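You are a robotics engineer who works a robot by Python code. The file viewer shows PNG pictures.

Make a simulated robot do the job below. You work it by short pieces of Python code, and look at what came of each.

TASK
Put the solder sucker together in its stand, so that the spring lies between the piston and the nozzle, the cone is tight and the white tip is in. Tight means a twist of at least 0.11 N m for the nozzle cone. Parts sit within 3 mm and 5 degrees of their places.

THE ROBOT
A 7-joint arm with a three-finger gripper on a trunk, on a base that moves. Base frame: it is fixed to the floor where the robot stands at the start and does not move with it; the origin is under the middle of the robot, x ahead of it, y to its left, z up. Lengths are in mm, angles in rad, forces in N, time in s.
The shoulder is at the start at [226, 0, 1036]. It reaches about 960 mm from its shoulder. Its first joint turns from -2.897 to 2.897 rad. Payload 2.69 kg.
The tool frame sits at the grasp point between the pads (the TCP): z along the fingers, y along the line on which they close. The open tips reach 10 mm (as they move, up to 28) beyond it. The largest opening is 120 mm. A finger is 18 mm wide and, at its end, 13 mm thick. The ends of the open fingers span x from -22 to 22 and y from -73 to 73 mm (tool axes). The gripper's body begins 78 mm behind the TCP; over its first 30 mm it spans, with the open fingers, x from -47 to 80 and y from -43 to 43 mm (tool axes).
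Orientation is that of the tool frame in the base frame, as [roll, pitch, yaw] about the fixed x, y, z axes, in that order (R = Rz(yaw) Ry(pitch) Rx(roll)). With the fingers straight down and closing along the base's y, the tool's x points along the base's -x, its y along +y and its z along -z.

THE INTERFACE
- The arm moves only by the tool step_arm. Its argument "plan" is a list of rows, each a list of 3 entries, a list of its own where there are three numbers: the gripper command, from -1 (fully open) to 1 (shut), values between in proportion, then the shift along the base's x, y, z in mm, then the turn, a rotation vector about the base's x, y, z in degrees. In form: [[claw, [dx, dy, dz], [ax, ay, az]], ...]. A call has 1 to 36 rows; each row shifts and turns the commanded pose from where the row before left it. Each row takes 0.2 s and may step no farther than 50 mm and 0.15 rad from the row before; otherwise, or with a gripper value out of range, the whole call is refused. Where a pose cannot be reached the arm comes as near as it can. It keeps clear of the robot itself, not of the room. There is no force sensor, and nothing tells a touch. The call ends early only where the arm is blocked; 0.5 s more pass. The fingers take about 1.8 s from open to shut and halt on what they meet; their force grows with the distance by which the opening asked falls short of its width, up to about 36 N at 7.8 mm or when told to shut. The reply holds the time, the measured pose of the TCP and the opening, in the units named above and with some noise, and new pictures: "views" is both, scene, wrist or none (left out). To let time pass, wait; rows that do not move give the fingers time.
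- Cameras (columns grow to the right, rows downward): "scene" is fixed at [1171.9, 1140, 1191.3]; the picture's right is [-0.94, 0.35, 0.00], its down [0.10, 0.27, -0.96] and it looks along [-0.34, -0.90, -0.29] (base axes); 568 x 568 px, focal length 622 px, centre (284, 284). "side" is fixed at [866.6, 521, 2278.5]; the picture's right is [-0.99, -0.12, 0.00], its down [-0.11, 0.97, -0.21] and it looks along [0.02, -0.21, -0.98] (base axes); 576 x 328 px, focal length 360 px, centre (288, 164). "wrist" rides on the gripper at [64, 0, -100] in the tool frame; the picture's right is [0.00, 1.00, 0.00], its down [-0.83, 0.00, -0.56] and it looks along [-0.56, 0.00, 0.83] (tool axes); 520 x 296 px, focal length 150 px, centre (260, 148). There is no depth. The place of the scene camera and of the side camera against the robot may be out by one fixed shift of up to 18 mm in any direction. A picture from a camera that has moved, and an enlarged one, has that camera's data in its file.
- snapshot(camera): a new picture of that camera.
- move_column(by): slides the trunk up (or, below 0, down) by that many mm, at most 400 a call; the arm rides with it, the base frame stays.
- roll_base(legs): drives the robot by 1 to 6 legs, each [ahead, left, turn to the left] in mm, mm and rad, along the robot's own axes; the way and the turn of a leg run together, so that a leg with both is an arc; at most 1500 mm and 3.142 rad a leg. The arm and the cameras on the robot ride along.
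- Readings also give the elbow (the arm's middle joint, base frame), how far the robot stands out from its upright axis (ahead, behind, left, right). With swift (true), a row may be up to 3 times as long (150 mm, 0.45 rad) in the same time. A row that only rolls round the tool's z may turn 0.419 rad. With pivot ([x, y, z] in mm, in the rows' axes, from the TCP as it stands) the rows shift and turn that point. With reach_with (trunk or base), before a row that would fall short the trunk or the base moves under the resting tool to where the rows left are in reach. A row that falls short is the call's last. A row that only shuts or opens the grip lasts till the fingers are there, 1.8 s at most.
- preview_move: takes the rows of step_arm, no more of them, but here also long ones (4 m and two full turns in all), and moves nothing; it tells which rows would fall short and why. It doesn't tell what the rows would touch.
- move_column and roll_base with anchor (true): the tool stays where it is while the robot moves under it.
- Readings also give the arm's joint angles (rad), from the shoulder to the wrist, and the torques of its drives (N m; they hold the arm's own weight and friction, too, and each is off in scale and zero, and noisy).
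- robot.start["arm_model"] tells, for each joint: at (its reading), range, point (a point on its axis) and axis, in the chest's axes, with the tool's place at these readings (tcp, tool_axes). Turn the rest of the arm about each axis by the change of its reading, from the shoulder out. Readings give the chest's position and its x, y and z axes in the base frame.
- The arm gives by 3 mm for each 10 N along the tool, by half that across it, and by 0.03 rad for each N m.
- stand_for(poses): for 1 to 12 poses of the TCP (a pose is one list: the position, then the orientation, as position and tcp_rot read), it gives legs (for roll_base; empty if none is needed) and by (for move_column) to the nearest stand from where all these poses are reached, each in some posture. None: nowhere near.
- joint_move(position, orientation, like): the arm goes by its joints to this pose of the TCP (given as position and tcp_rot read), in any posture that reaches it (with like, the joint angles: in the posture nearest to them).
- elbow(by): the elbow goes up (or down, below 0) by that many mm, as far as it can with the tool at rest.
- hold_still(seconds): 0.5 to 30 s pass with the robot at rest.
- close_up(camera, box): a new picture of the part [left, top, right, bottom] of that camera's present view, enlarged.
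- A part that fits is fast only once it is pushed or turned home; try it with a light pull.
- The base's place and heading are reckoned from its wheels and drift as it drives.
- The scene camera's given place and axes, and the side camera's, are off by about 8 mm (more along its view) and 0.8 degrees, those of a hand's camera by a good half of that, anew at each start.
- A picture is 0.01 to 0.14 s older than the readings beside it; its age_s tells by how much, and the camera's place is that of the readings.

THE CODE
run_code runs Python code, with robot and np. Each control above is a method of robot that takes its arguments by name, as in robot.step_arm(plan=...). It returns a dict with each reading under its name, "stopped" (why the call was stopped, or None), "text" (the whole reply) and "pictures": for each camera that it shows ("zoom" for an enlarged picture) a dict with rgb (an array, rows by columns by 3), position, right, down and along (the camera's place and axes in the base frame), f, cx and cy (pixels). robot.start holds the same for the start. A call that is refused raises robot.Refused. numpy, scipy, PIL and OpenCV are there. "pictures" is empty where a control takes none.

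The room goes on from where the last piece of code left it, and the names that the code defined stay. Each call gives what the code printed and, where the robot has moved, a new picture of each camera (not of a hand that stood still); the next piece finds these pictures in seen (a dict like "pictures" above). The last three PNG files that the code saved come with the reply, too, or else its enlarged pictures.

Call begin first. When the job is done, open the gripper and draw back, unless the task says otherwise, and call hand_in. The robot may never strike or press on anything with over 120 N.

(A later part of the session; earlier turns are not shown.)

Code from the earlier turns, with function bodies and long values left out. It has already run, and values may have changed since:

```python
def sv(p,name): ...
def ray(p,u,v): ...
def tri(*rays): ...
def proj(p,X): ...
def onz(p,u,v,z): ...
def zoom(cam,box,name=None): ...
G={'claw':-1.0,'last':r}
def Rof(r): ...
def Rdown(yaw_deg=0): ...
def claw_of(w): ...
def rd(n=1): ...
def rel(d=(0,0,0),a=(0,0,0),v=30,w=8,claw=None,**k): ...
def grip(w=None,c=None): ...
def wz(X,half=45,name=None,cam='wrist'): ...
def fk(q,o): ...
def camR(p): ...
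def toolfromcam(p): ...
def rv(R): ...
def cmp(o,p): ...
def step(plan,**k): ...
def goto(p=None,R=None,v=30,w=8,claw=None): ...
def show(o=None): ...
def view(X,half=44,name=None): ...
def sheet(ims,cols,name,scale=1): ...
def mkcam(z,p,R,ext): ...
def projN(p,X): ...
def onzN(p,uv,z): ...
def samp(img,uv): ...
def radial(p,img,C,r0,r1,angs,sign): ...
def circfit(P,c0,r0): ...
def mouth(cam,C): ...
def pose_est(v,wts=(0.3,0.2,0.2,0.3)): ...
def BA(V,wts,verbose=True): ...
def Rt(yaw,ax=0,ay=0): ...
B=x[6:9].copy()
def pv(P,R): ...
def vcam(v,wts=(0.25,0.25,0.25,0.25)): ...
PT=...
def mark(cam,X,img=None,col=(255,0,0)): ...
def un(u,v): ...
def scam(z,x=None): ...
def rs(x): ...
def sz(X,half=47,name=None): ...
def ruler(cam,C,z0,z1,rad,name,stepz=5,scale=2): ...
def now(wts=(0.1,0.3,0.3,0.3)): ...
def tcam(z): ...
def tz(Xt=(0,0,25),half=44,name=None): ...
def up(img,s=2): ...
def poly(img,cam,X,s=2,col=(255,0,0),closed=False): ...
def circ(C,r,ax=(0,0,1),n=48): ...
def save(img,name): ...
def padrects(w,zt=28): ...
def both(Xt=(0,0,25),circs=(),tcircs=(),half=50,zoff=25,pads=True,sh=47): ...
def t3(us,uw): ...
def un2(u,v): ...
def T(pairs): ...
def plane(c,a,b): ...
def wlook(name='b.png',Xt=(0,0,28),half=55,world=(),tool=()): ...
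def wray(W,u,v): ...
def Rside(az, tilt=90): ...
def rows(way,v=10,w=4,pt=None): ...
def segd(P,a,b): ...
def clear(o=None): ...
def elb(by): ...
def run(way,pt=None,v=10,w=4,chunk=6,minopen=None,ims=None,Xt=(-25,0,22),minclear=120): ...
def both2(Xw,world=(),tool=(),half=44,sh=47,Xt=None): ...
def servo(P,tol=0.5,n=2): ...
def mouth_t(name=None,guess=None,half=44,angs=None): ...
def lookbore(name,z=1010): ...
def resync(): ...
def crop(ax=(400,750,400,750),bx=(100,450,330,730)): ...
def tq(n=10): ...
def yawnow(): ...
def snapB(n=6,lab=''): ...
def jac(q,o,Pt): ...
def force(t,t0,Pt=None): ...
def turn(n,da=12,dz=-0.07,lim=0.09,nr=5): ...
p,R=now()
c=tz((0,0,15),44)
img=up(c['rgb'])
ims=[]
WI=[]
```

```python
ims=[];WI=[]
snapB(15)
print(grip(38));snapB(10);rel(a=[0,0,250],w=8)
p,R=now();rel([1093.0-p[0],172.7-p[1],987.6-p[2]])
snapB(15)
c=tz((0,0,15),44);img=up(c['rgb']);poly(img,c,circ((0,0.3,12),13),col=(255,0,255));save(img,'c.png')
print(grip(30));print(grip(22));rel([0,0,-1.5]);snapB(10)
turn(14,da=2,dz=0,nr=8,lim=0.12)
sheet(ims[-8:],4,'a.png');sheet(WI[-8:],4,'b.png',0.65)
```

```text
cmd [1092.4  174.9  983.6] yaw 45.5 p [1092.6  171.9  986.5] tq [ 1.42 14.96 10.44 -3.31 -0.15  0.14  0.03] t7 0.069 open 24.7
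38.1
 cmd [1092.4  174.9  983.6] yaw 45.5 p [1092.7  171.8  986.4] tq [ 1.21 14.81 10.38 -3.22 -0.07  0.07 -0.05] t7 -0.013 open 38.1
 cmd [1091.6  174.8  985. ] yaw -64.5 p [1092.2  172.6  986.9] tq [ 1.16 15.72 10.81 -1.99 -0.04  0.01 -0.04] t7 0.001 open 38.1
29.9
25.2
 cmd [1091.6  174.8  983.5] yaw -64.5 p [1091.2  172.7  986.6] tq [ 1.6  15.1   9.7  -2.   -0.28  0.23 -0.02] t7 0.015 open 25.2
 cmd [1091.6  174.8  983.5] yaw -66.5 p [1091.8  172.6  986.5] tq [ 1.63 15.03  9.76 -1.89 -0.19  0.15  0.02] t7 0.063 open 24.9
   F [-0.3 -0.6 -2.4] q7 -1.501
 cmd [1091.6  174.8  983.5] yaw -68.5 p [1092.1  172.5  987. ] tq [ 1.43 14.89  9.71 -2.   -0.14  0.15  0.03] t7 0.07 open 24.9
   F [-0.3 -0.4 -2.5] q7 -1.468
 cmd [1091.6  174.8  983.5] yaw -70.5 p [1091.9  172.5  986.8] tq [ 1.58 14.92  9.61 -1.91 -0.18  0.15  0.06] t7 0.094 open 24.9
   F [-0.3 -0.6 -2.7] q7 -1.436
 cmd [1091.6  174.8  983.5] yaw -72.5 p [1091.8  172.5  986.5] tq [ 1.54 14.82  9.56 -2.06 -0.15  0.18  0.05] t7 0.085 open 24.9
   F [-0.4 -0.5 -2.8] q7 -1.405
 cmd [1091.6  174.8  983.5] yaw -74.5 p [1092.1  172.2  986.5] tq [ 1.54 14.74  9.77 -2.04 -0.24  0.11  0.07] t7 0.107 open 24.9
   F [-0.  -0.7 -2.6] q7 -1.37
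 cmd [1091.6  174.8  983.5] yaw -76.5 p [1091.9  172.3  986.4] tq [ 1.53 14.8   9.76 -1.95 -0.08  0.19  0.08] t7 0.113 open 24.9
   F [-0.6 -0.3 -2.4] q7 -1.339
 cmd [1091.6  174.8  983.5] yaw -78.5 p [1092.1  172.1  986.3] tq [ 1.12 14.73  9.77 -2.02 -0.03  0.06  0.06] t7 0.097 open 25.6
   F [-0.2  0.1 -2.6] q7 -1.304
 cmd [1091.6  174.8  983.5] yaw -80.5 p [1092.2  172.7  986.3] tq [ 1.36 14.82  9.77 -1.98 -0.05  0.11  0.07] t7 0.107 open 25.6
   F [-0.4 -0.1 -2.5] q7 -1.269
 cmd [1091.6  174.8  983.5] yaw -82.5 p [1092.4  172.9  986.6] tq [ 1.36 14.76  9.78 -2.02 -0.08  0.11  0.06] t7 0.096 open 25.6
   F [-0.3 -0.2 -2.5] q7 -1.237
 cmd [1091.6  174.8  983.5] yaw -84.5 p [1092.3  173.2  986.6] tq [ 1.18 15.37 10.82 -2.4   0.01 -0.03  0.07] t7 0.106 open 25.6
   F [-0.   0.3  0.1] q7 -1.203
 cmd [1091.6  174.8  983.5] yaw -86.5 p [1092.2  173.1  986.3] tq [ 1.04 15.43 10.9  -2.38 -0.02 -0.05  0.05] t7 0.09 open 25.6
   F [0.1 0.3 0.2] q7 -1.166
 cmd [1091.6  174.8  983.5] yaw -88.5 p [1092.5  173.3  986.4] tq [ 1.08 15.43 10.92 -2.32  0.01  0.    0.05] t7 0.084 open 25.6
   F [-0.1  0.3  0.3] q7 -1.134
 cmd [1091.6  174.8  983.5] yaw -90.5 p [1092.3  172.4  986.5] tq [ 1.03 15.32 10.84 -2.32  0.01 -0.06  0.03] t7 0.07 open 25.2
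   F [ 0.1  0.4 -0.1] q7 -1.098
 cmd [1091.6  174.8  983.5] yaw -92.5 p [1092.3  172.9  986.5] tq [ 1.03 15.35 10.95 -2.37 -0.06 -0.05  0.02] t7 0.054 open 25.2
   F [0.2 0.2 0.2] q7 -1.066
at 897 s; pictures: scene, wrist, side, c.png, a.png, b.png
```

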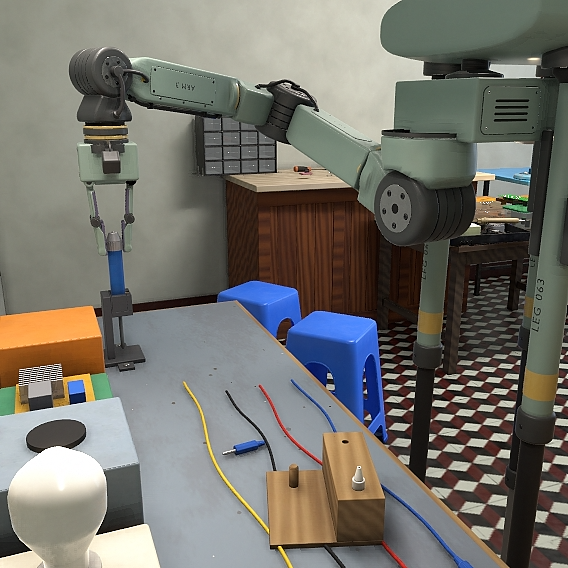

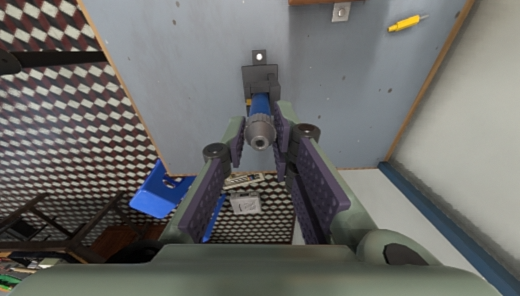

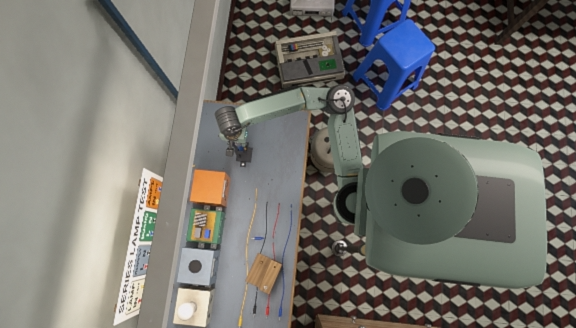

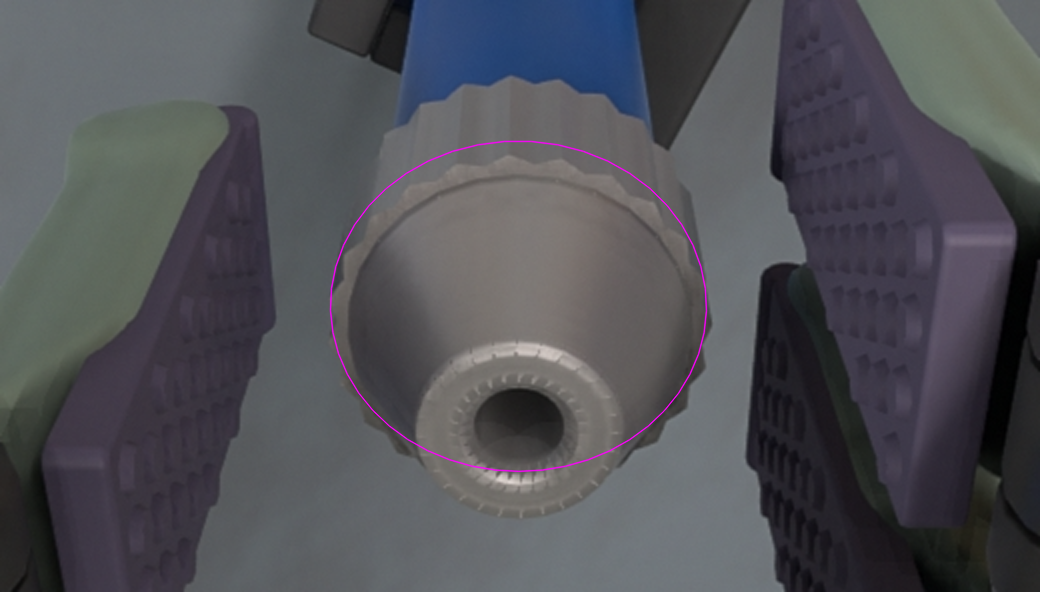

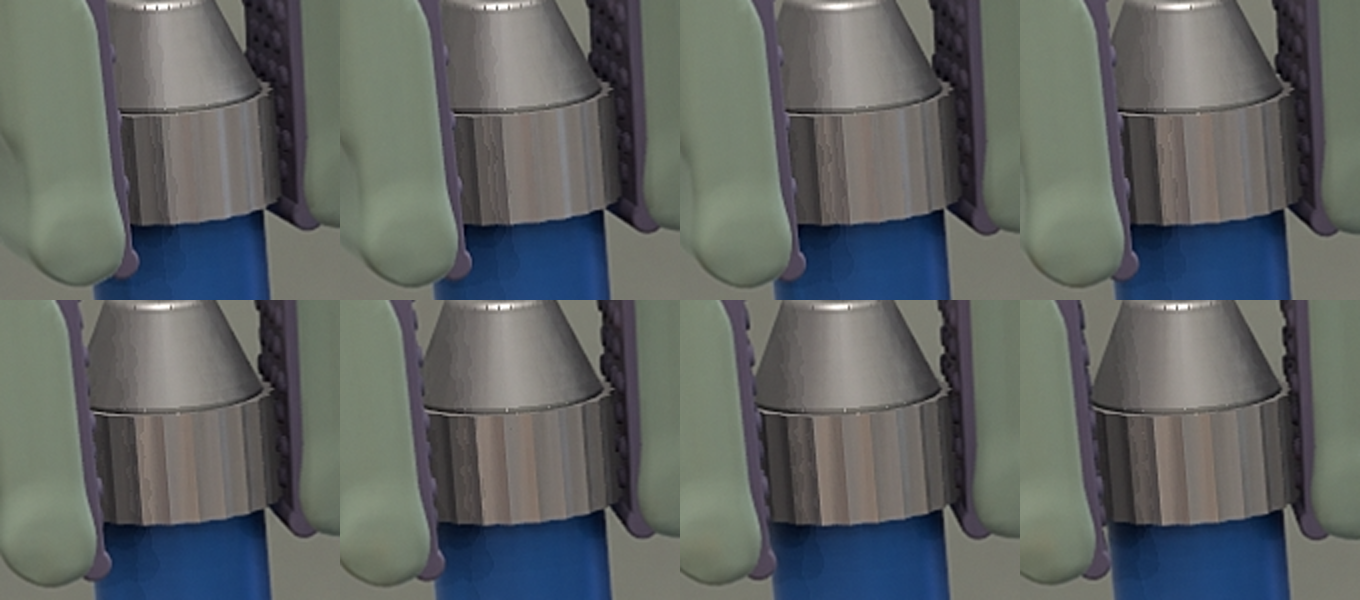

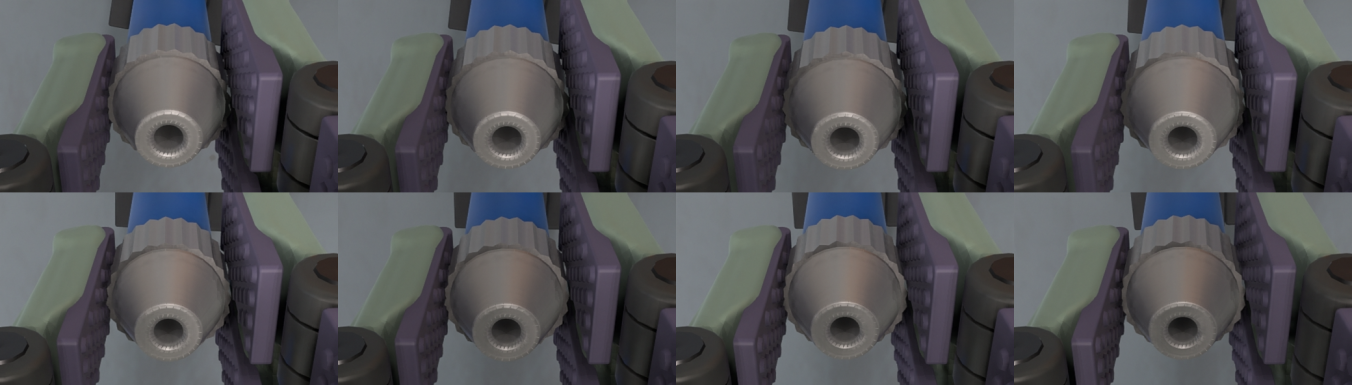

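```python
ims=[];WI=[]
print(grip(36));rel(a=[0,0,20],w=5)
p,R=now();rel([1092.9-p[0],172.8-p[1],987.3-p[2]]);snapB(15)
print(grip(30));print(grip(17));rel([0,0,-1.5]);snapB(8)
turn(22,da=1.5,dz=0,nr=10,lim=0.175)
snapB(25)
sheet(ims[-8:],4,'a.png');sheet(WI[:1]+WI[-7:],4,'b.png',0.65)
```

```text
35.8
 cmd [1092.2  175.1  985.2] yaw -72.5 p [1092.4  172.4  988. ] tq [ 1.   15.56 10.83 -2.13 -0.07  0.01 -0.03] t7 0.007 open 35.8
29.9
24.9
 cmd [1092.2  175.1  983.7] yaw -72.5 p [1092.4  172.5  987.8] tq [ 1.06 14.98  9.85 -1.89 -0.03 -0.04 -0.05] t7 -0.011 open 24.9
 cmd [1092.2  175.1  983.7] yaw -74.0 p [1092.4  172.5  987.7] tq [ 1.   14.88  9.86 -1.87  0.04 -0.02  0.08] t7 0.122 open 24.9
   F [-0.1  0.5 -2.5] q7 -1.374
 cmd [1092.2  175.1  983.7] yaw -75.5 p [1092.1  172.5  987.6] tq [ 1.12 14.79  9.85 -1.94  0.01  0.03  0.1 ] t7 0.136 open 24.9
   F [-0.2  0.3 -2.5] q7 -1.351
 cmd [1092.2  175.1  983.7] yaw -77.0 p [1092.1  172.7  987.7] tq [ 0.94 14.83 10.08 -1.9   0.11 -0.05  0.1 ] t7 0.136 open 24.9
   F [-0.1  0.8 -2.1] q7 -1.326
 cmd [1092.2  175.1  983.7] yaw -78.5 p [1092.9  173.   987.7] tq [ 0.17 14.83 10.36 -1.8   0.13 -0.52  0.1 ] t7 0.142 open 24.9
   F [ 1.4  1.7 -2.2] q7 -1.306
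 cmd [1092.2  175.1  983.7] yaw -80.0 p [1092.6  172.5  987.4] tq [ 0.5  14.61 10.25 -1.65  0.27 -0.31  0.11] t7 0.148 open 24.9
   F [ 0.5  1.8 -2.4] q7 -1.278
 cmd [1092.2  175.1  983.7] yaw -81.5 p [1092.4  172.4  987.9] tq [ 1.08 15.54 10.94 -2.33 -0.   -0.03  0.13] t7 0.166 open 24.9
   F [0.  0.3 0.4] q7 -1.255
 cmd [1092.2  175.1  983.7] yaw -83.0 p [1092.5  172.1  987.5] tq [ 1.12 14.79  9.99 -2.06  0.01 -0.05  0.14] t7 0.181 open 24.9
   F [ 0.1  0.4 -2.2] q7 -1.227
torque up
 cmd [1092.2  175.1  983.7] yaw -83.0 p [1092.5  172.1  987.5] tq [ 1.02 14.84  9.91 -2.03 -0.01 -0.07  0.12] t7 0.156 open 24.9
at 944 s; pictures: scene, wrist, side, a.png, b.png
```

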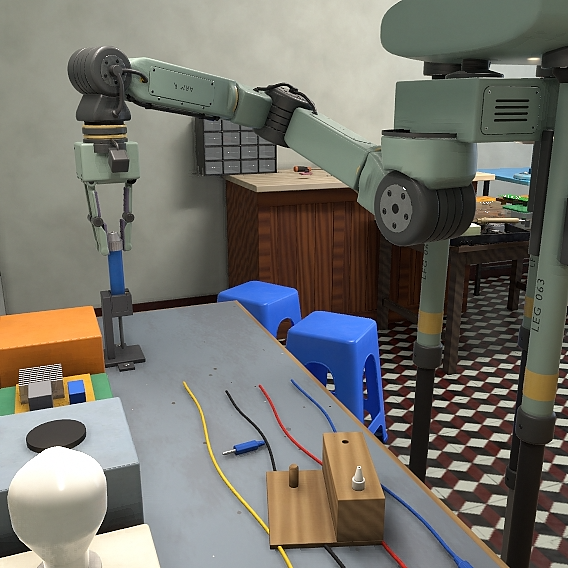

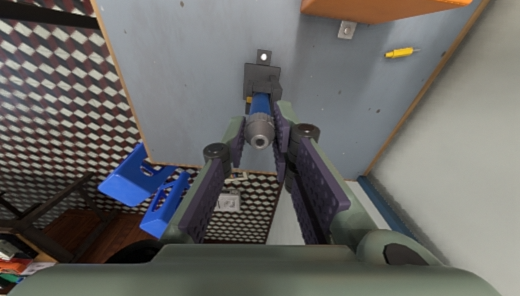

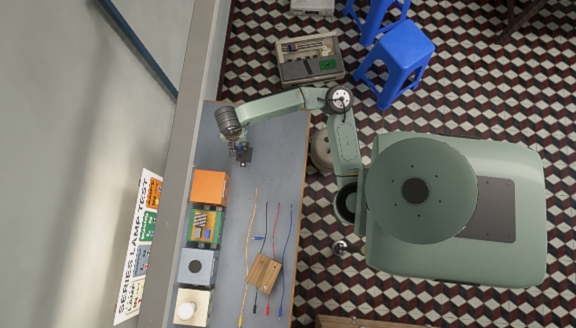

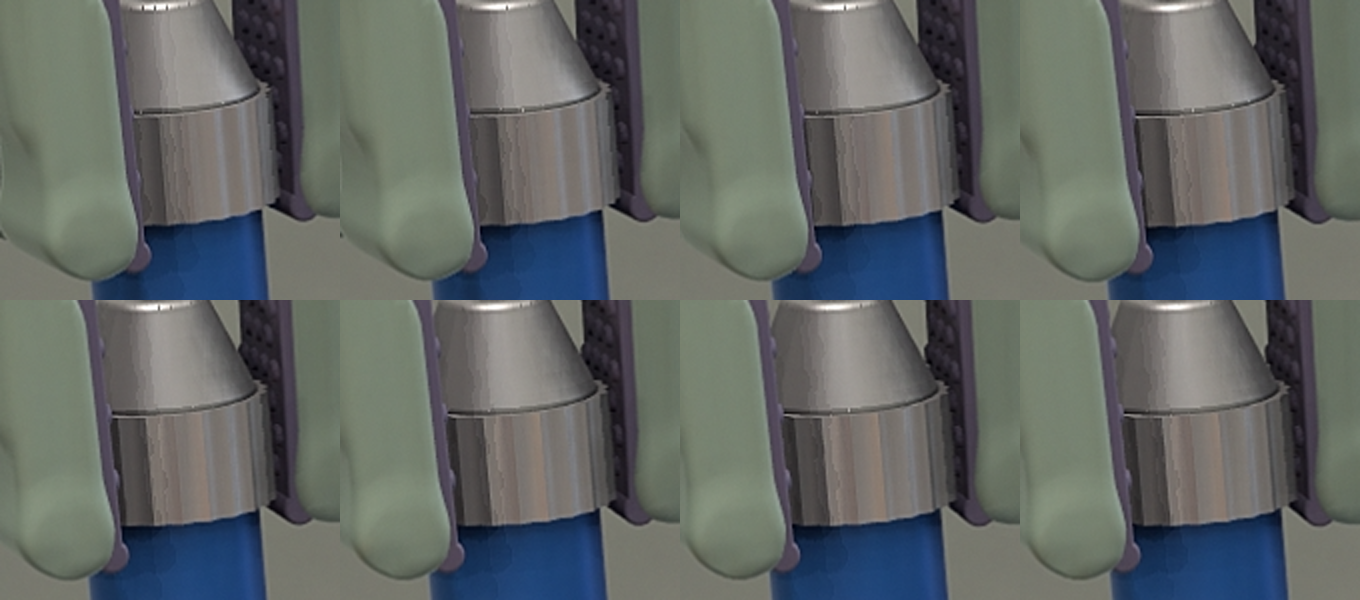

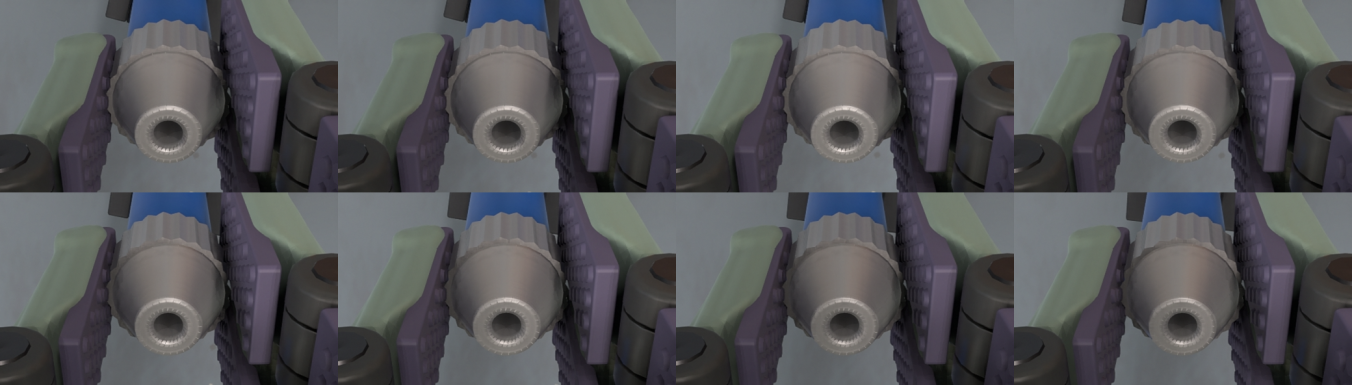

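```python
ims=[];WI=[]
turn(3,da=1.5,dz=0,nr=14,lim=0.195)
snapB(20)
print(grip(38));snapB(15)
rel([0,0,45],v=6);rel(a=[0,0,-94.5-yawnow()],w=5)
c=sz(B-[0,0,70],75,'a.png')
p,R=both2(B+[0,0,20],Xt=None);
c=sz(B-[0,0,70],75,'c.png')
```

```text
cmd [1092.2  175.1  983.7] yaw -84.5 p [1092.8  172.   987.6] tq [ 1.1  14.9   9.88 -2.05 -0.02 -0.08  0.15] t7 0.185 open 24.9
   F [ 0.2  0.3 -2.5] q7 -1.204
 cmd [1092.2  175.1  983.7] yaw -86.0 p [1091.8  172.9  987.4] tq [ 1.16 14.72  9.79 -2.05  0.   -0.04  0.14] t7 0.174 open 24.9
   F [ 0.1  0.3 -2.7] q7 -1.176
 cmd [1092.2  175.1  983.7] yaw -87.5 p [1092.4  172.5  987.4] tq [ 1.17 14.72  9.81 -2.14 -0.04 -0.07  0.16] t7 0.193 open 24.9
   F [ 0.2  0.2 -2.7] q7 -1.152
 cmd [1092.2  175.1  983.7] yaw -87.5 p [1092.4  172.5  987.4] tq [ 1.05 14.68  9.81 -2.17 -0.05 -0.07  0.13] t7 0.17 open 24.9
38.7
 cmd [1092.2  175.1  983.7] yaw -87.5 p [1093.5  172.6  986. ] tq [ 1.07 15.5  10.83 -2.28 -0.05  0.02 -0.04] t7 0.002 open 38.7
pose [1093.3   173.3  1031.39] [  0.04   0.   -94.21]
at 974 s; pictures: scene, wrist, side, a.png, b.png, c.png
```

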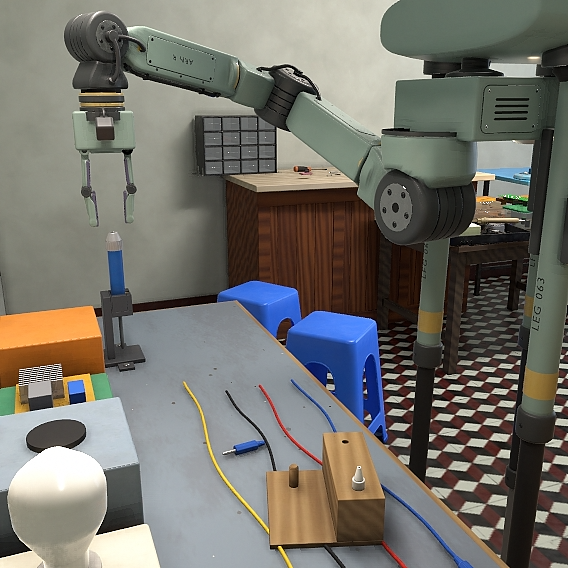

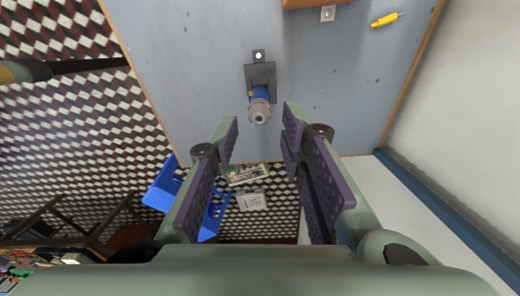

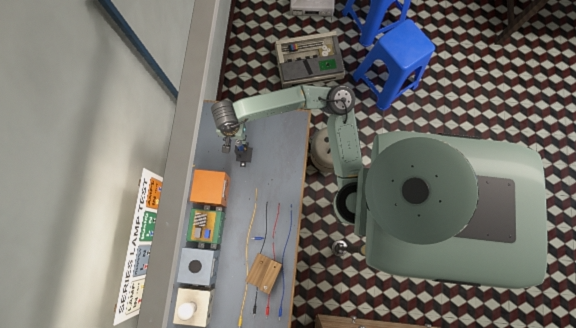

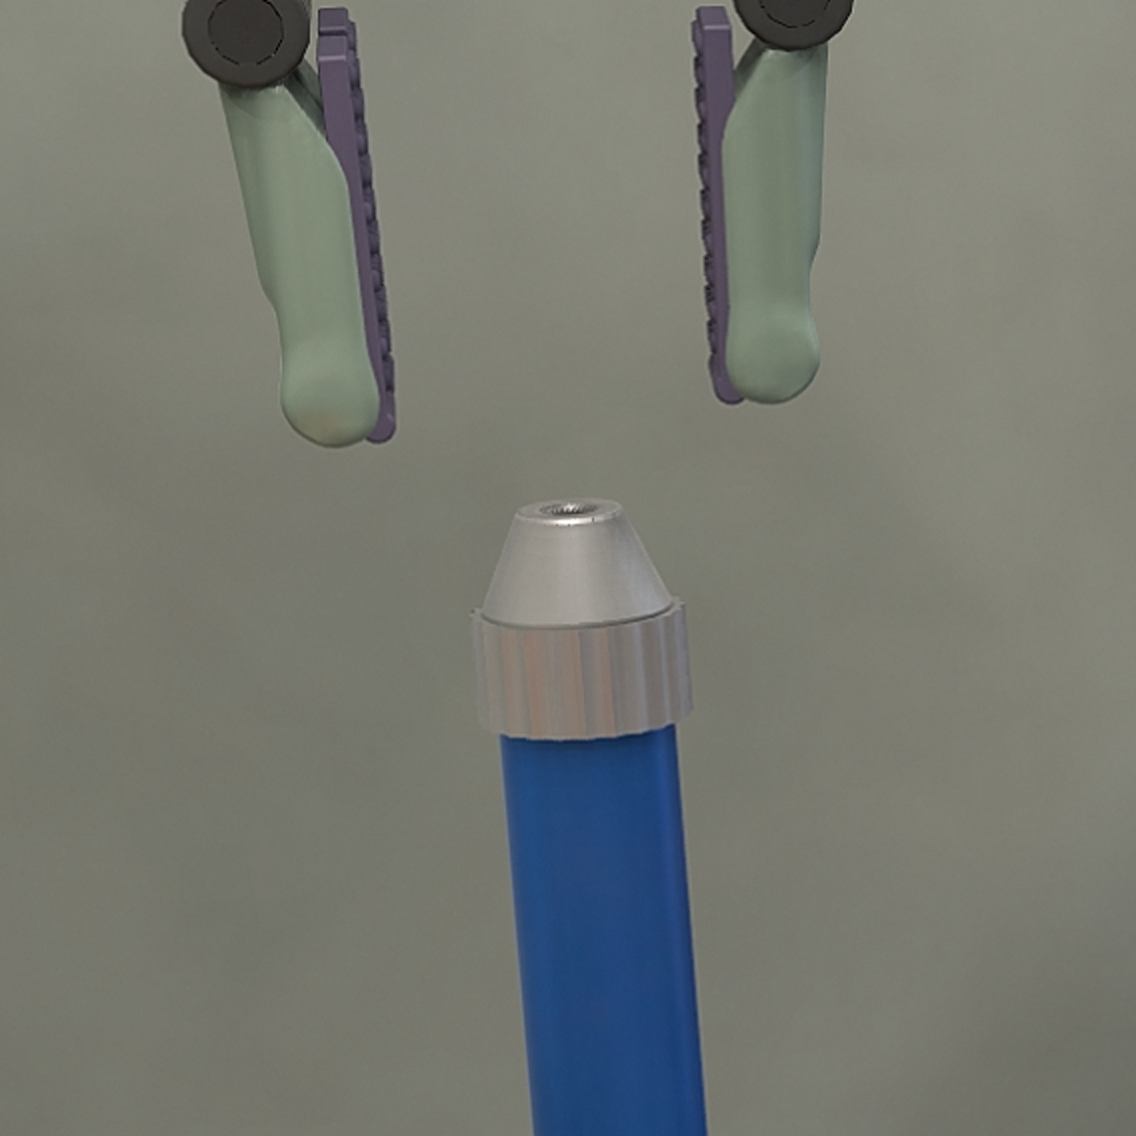

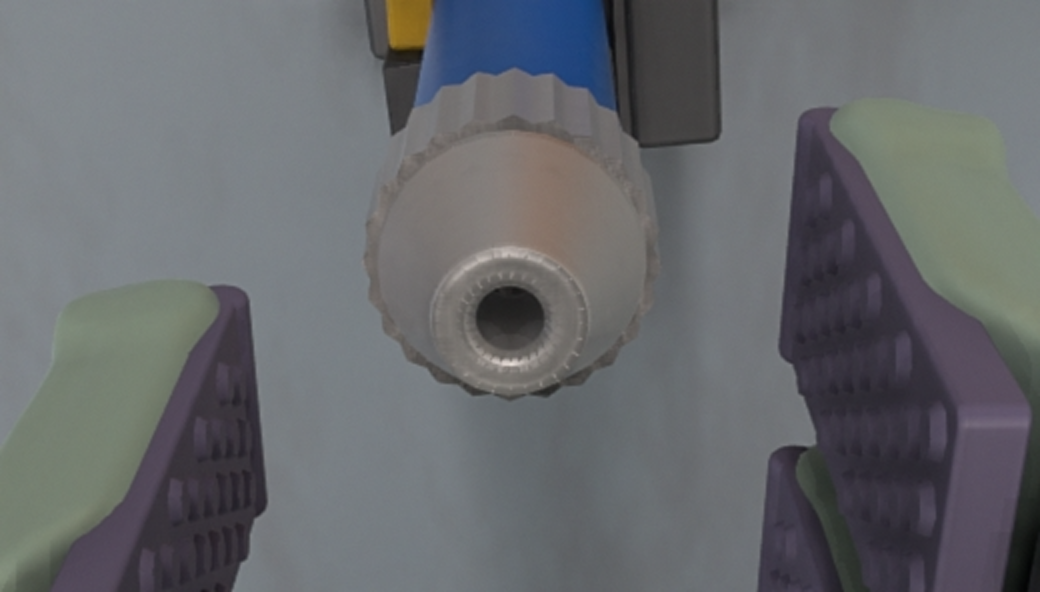

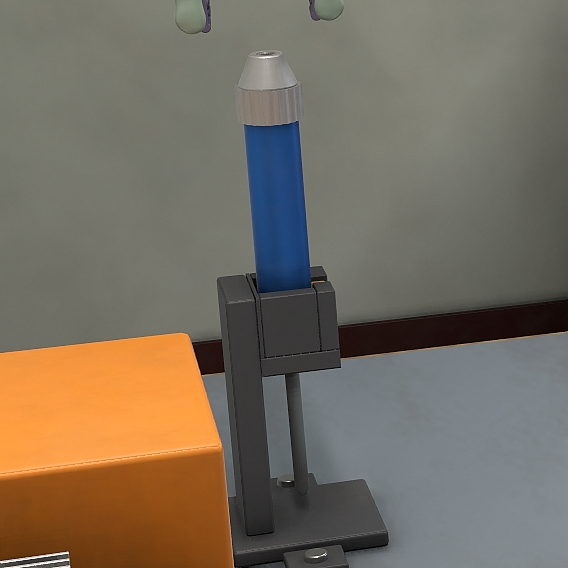

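```python
X,e=t3((569,510),(510,319));CT=p+R@X;print('cone top',CT,e)
print(grip(24));resync()
rel([-30,0,15]);goto([1000,400,1010],Rdown(-110),v=30);goto([PT['tip'][0],PT['tip'][1],925],Rdown(-118),v=25)
servo([PT['tip'][0],PT['tip'][1],890],n=2);show()
p,R=both2(PT['tip']-[0,0,8],world=[circ(PT['tip'],1.8),circ(PT['tip']-[0,0,15],6)])
```

```text
cone top [1092.70724385  173.57069811  989.61745559] [0.1, 0.1]
23.4
t 984.9 cmd [932.3 689.7 889.7] [  -0.    0. -118.] read-cmd [-0.   0.   0.6] fk-cmd [-0.5 -0.1  0.8] drot [ 0.16 -0.19  0.11] open 23.4 q6,7 [1.501, 0.806] tq [1.27, 14.09, 10.4, -1.65, -0.02, 0.11, -0.03]
pose [932.65 689.53 890.21] [   0.37    0.01 -117.82]
at 985 s; pictures: scene, wrist, side, a.png, b.png
```

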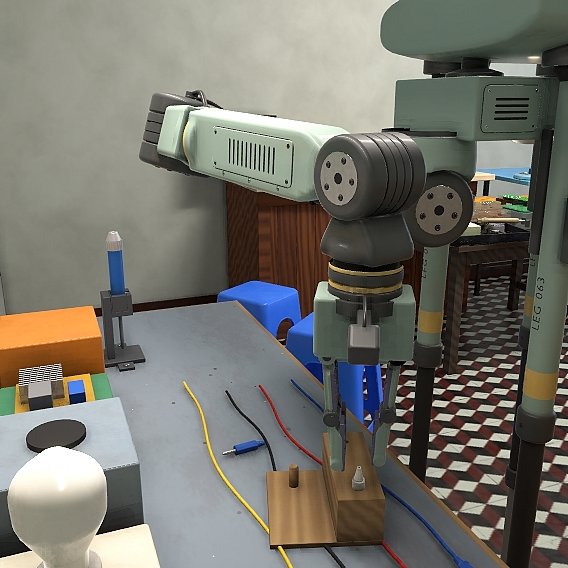

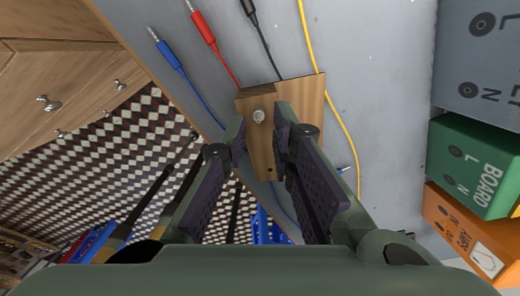

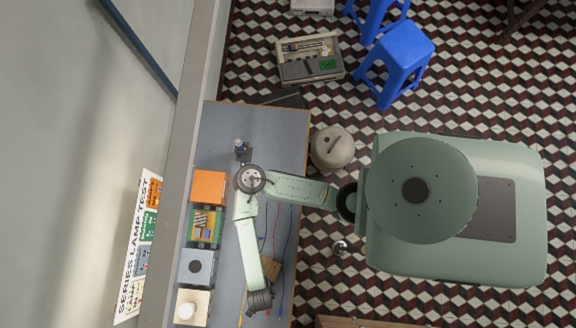

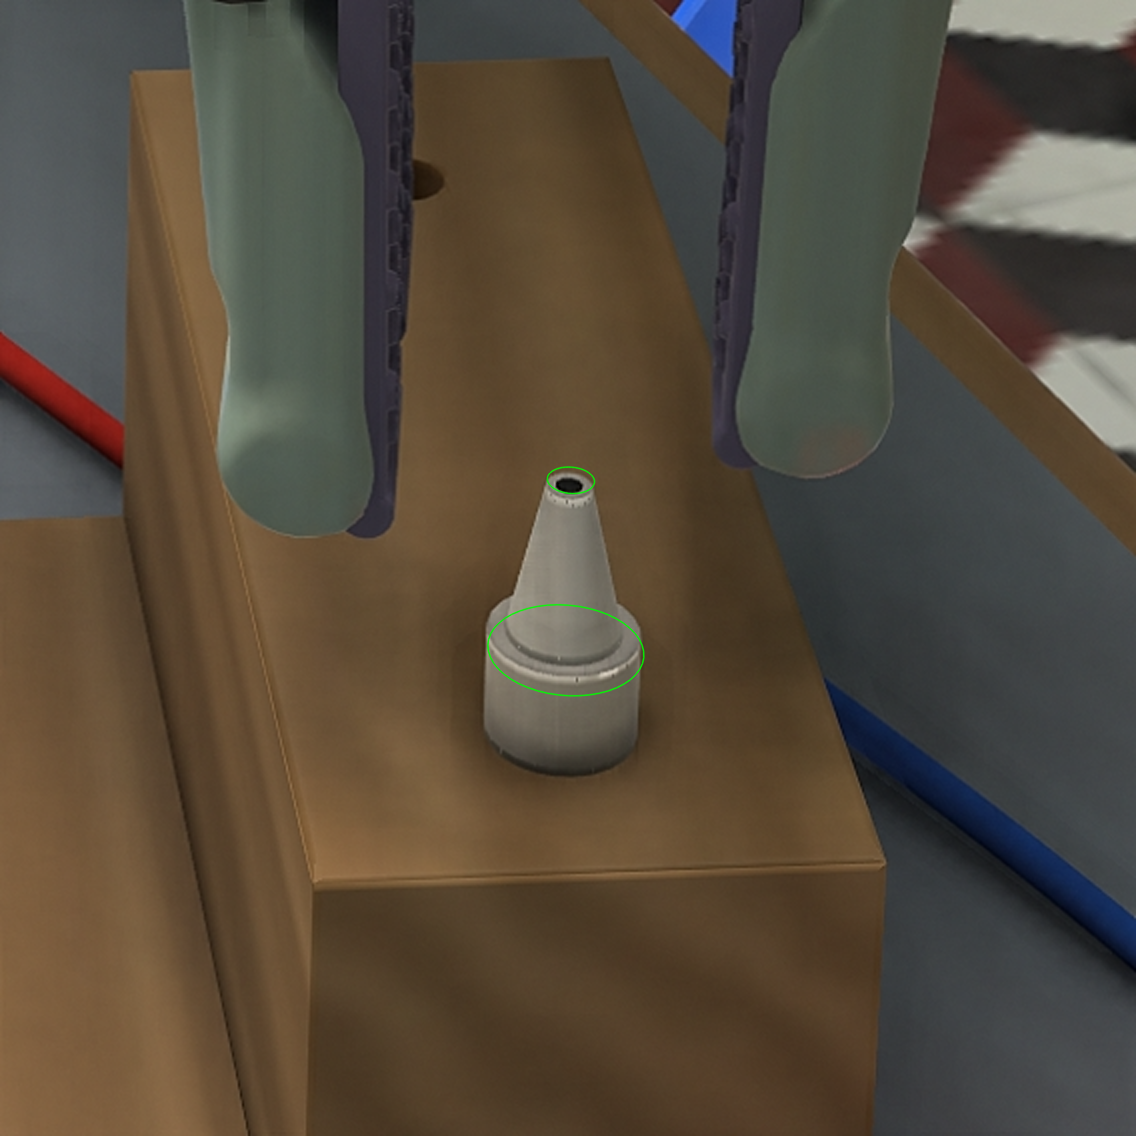

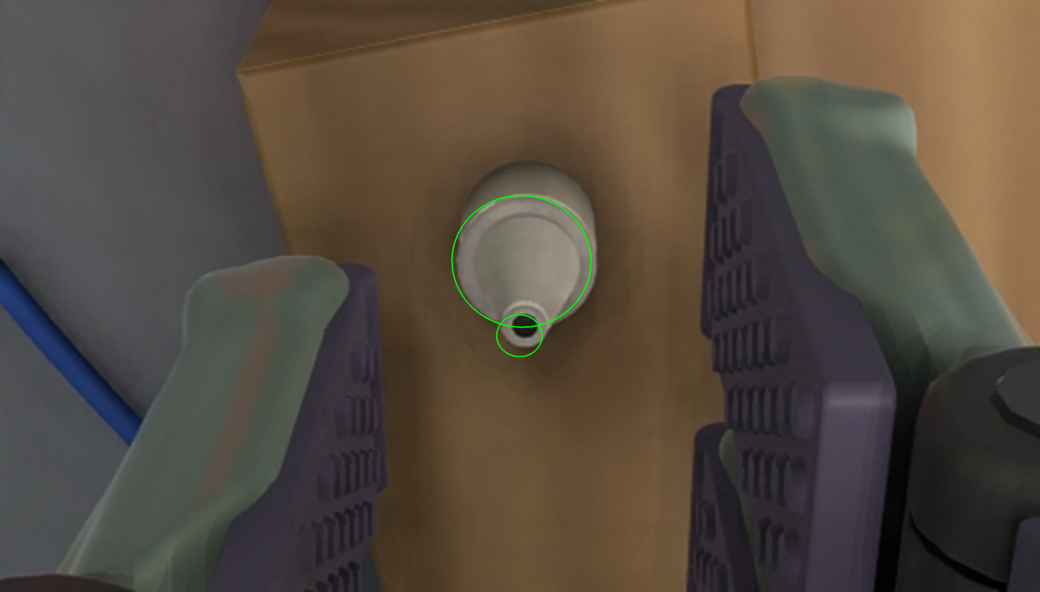

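```python
X,e=t3((569,485),(524,326));print(X,e)
d=R@(X-[0,0.7,7.0]);print(d)
print(grip(19))
rel([d[0],d[1],-12],v=4);rel([0,0,d[2]+12],v=3);show()
tT,_=tq(6)
p,R=both(tcircs=[((0,0.7,7),1.8),((0,0.7,21),6)],Xt=(0,0,20),half=44)
```

```text
[ 0.25290612 -1.34353972 35.6935289 ] [0.2, 0.2]
[ -1.55956999   1.25963462 -28.69738104]
18.7
t 988.7 cmd [930.8 691.  861. ] [  -0.    0. -118.] read-cmd [ 0.8 -0.6  0.7] fk-cmd [ 0.8 -0.6  1.6] drot [ 0.11 -0.29  0.11] open 18.7 q6,7 [1.463, 0.822] tq [0.92, 13.54, 10.09, -1.39, -0.14, -0.04, -0.02]
pose [931.55 690.63 861.5 ] [   0.33    0.07 -117.92]
at 991 s; pictures: scene, wrist, side, a.png, b.png
```

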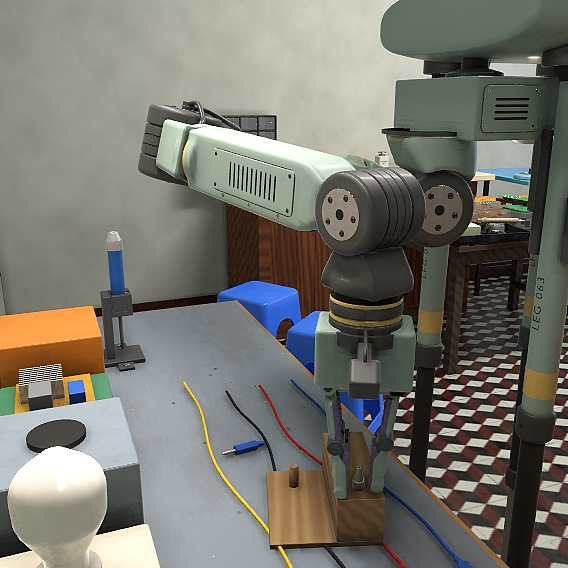

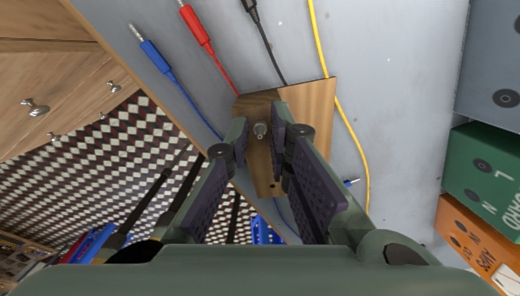

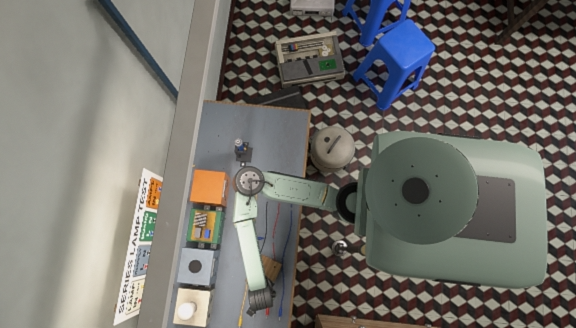

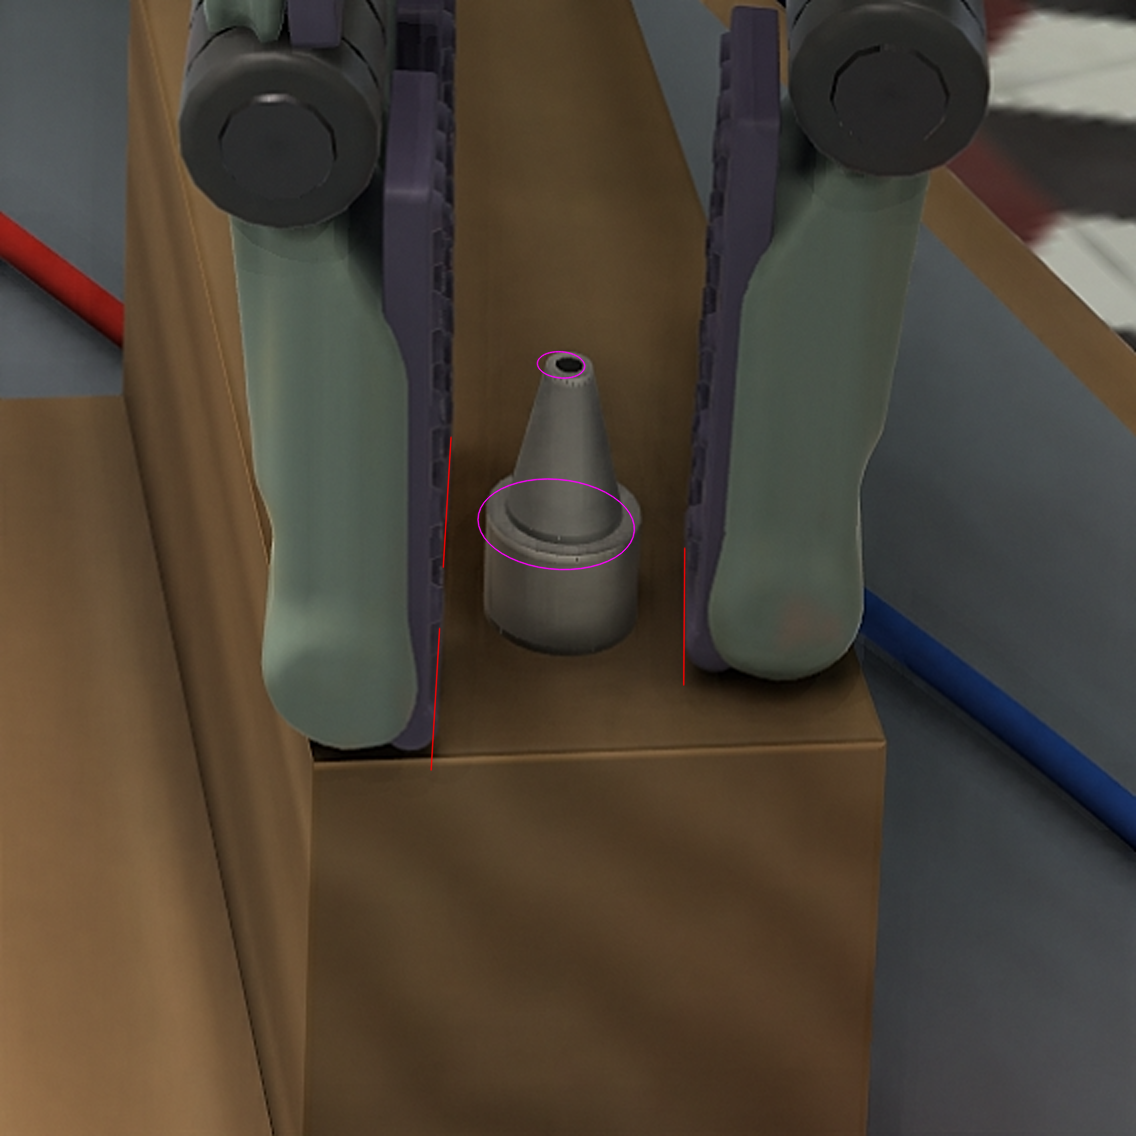

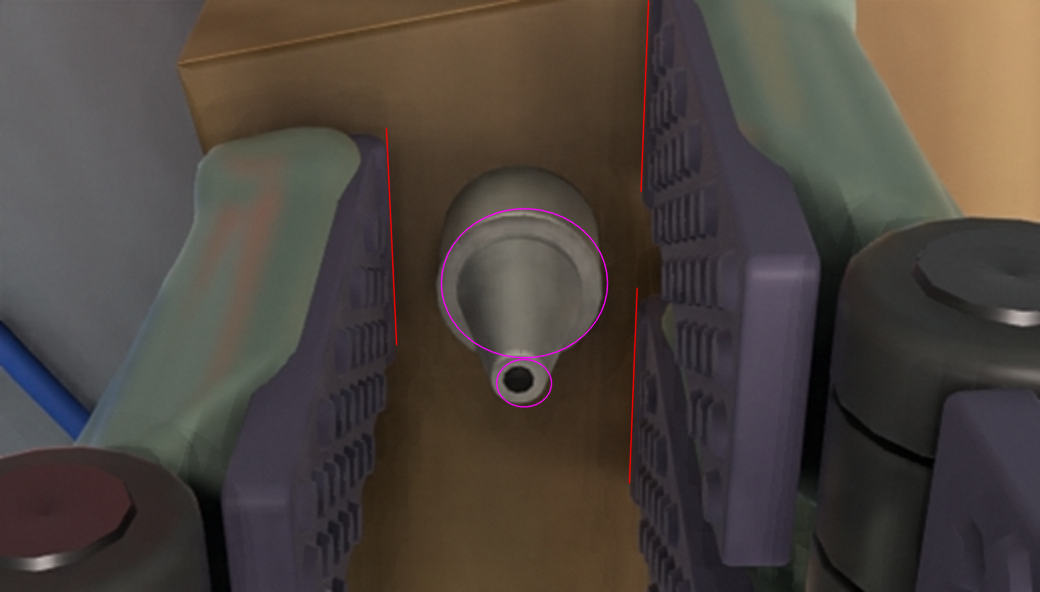

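```python
Pt=PT['tip']-[0,0,22]
rel(R@np.array([0,-0.5,0])+[0,0,-1.3]);t,_=tq(4);print(force(t,tT,Pt).round(1),now()[0].round(1))
print(grip(14.5))
rel([0,0,-0.9]);t,_=tq(4);print(force(t,tT,Pt).round(1),now()[0].round(1))
print(grip(2.5));t,_=tq(4);print(force(t,tT,Pt).round(1),now()[0].round(1))
ims=[tz((0,0,20),44)['rgb']];sc=[sz(Pt+[0,0,10])['rgb'][134:434,134:434]]
rel([0,0,4],v=1.5);t,_=tq(4);print(force(t,tT,Pt).round(1));show();ims.append(tz((0,0,20),44)['rgb']);sc.append(sz(Pt+[0,0,10])['rgb'][134:434,134:434])
G['last']=robot.hold_still(seconds=10);show();ims.append(tz((0,0,20),44)['rgb']);sc.append(sz(Pt+[0,0,10])['rgb'][134:434,134:434])
sheet(ims,2,'b.png');sheet(sc,3,'a.png',1.5)
```

```text
[-0.   0.1 -0.5] [930.4 690.9 861.4]
14.7
[-0.1  0.1 -0.7] [931.  690.2 860.3]
9.8
[-0.   0.  -0.4] [931.  690.2 860.3]
[ 0.2  0.1 -0.1]
t 1000.4 cmd [930.3 691.2 862.8] [  -0.    0. -118.] read-cmd [-0.1 -0.3  0.9] fk-cmd [-0.9 -0.9  1.6] drot [ 0.16 -0.19  0.11] open 9.8 q6,7 [1.464, 0.826] tq [1.11, 14.0, 10.75, -1.68, -0.12, 0.06, -0.04]
t 1010.4 cmd [930.3 691.2 862.8] [  -0.    0. -118.] read-cmd [-0.1 -0.3  0.9] fk-cmd [-0.9 -0.9  1.6] drot [ 0.16 -0.19  0.11] open 9.8 q6,7 [1.464, 0.826] tq [1.22, 14.08, 10.72, -1.55, -0.08, 0.0, -0.07]
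at 1010 s; pictures: scene, wrist, side, b.png, a.png
```

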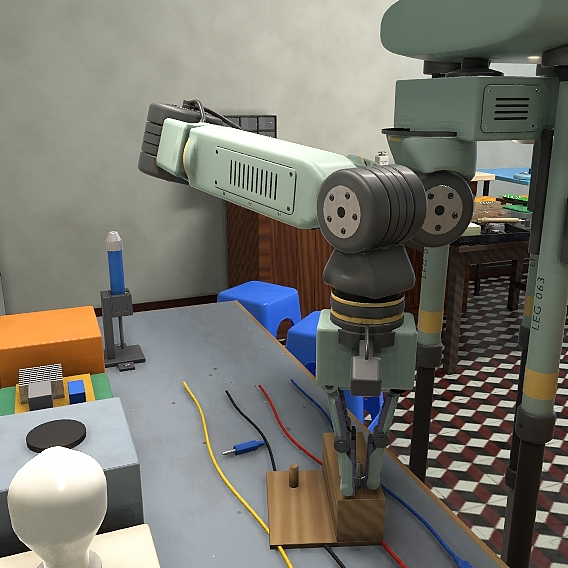

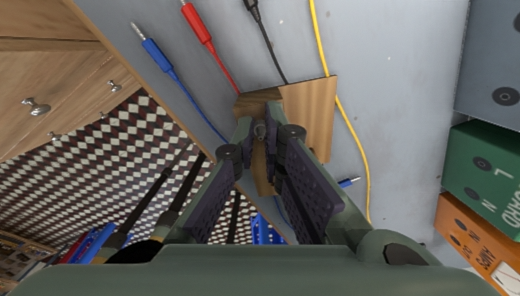

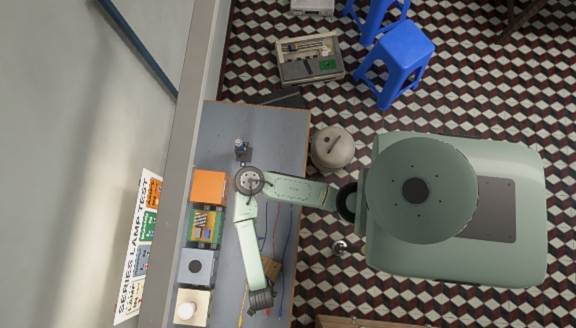

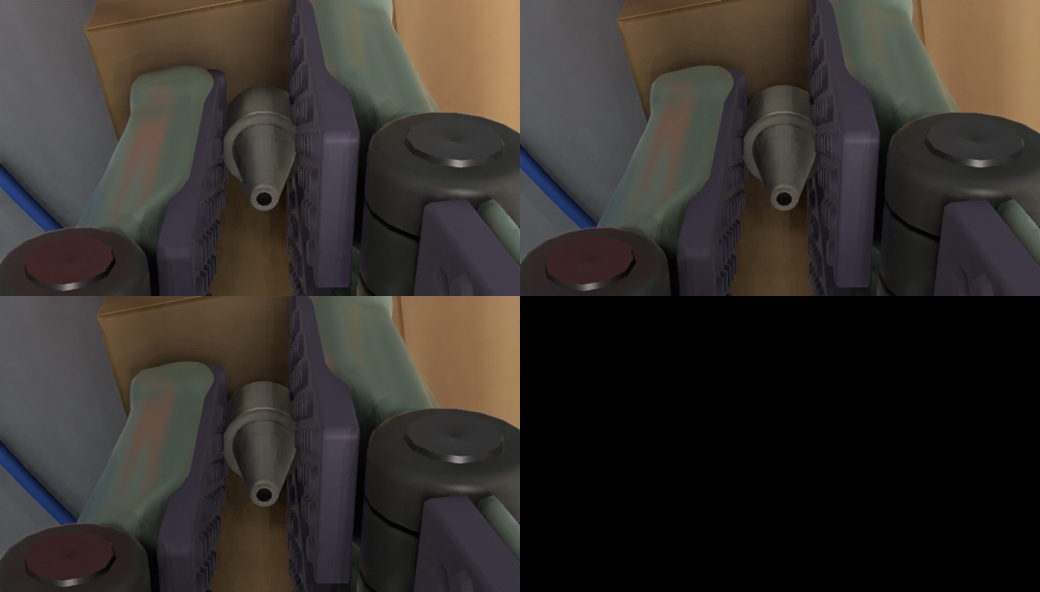

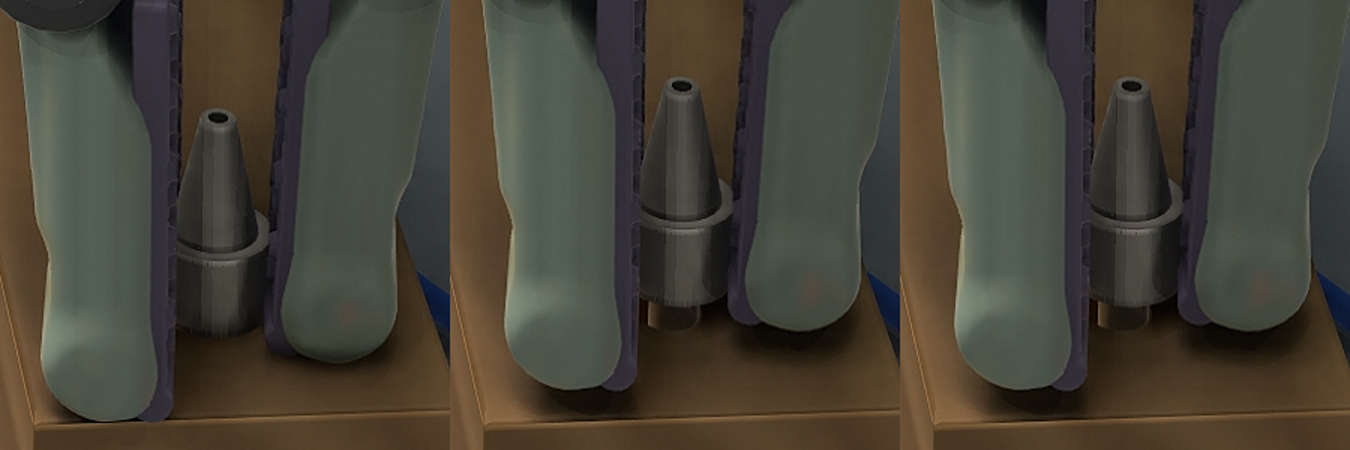

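```python
rel([0,0,20],v=2.5);show();rel([0,0,10],v=4)
p,R=both(tcircs=[((0,1.0,6),1.8),((0,1.0,19.8),6),((0,1.0,28),6),((0,1.0,38),2.7)],Xt=(0,0,25),half=44,pads=False)
```

```text
t 1012.3 cmd [930.3 691.2 882.8] [  -0.    0. -118.] read-cmd [ 0.3 -1.8 -0.6] fk-cmd [-0.9 -0.7  0.2] drot [ 0.11 -0.16 -0.01] open 9.8 q6,7 [1.489, 0.815] tq [1.24, 14.23, 11.16, -1.95, -0.03, 0.17, -0.05]
pose [929.99 690.88 893.8 ] [   0.34    0.   -117.86]
at 1014 s; pictures: scene, wrist, side, a.png, b.png
```

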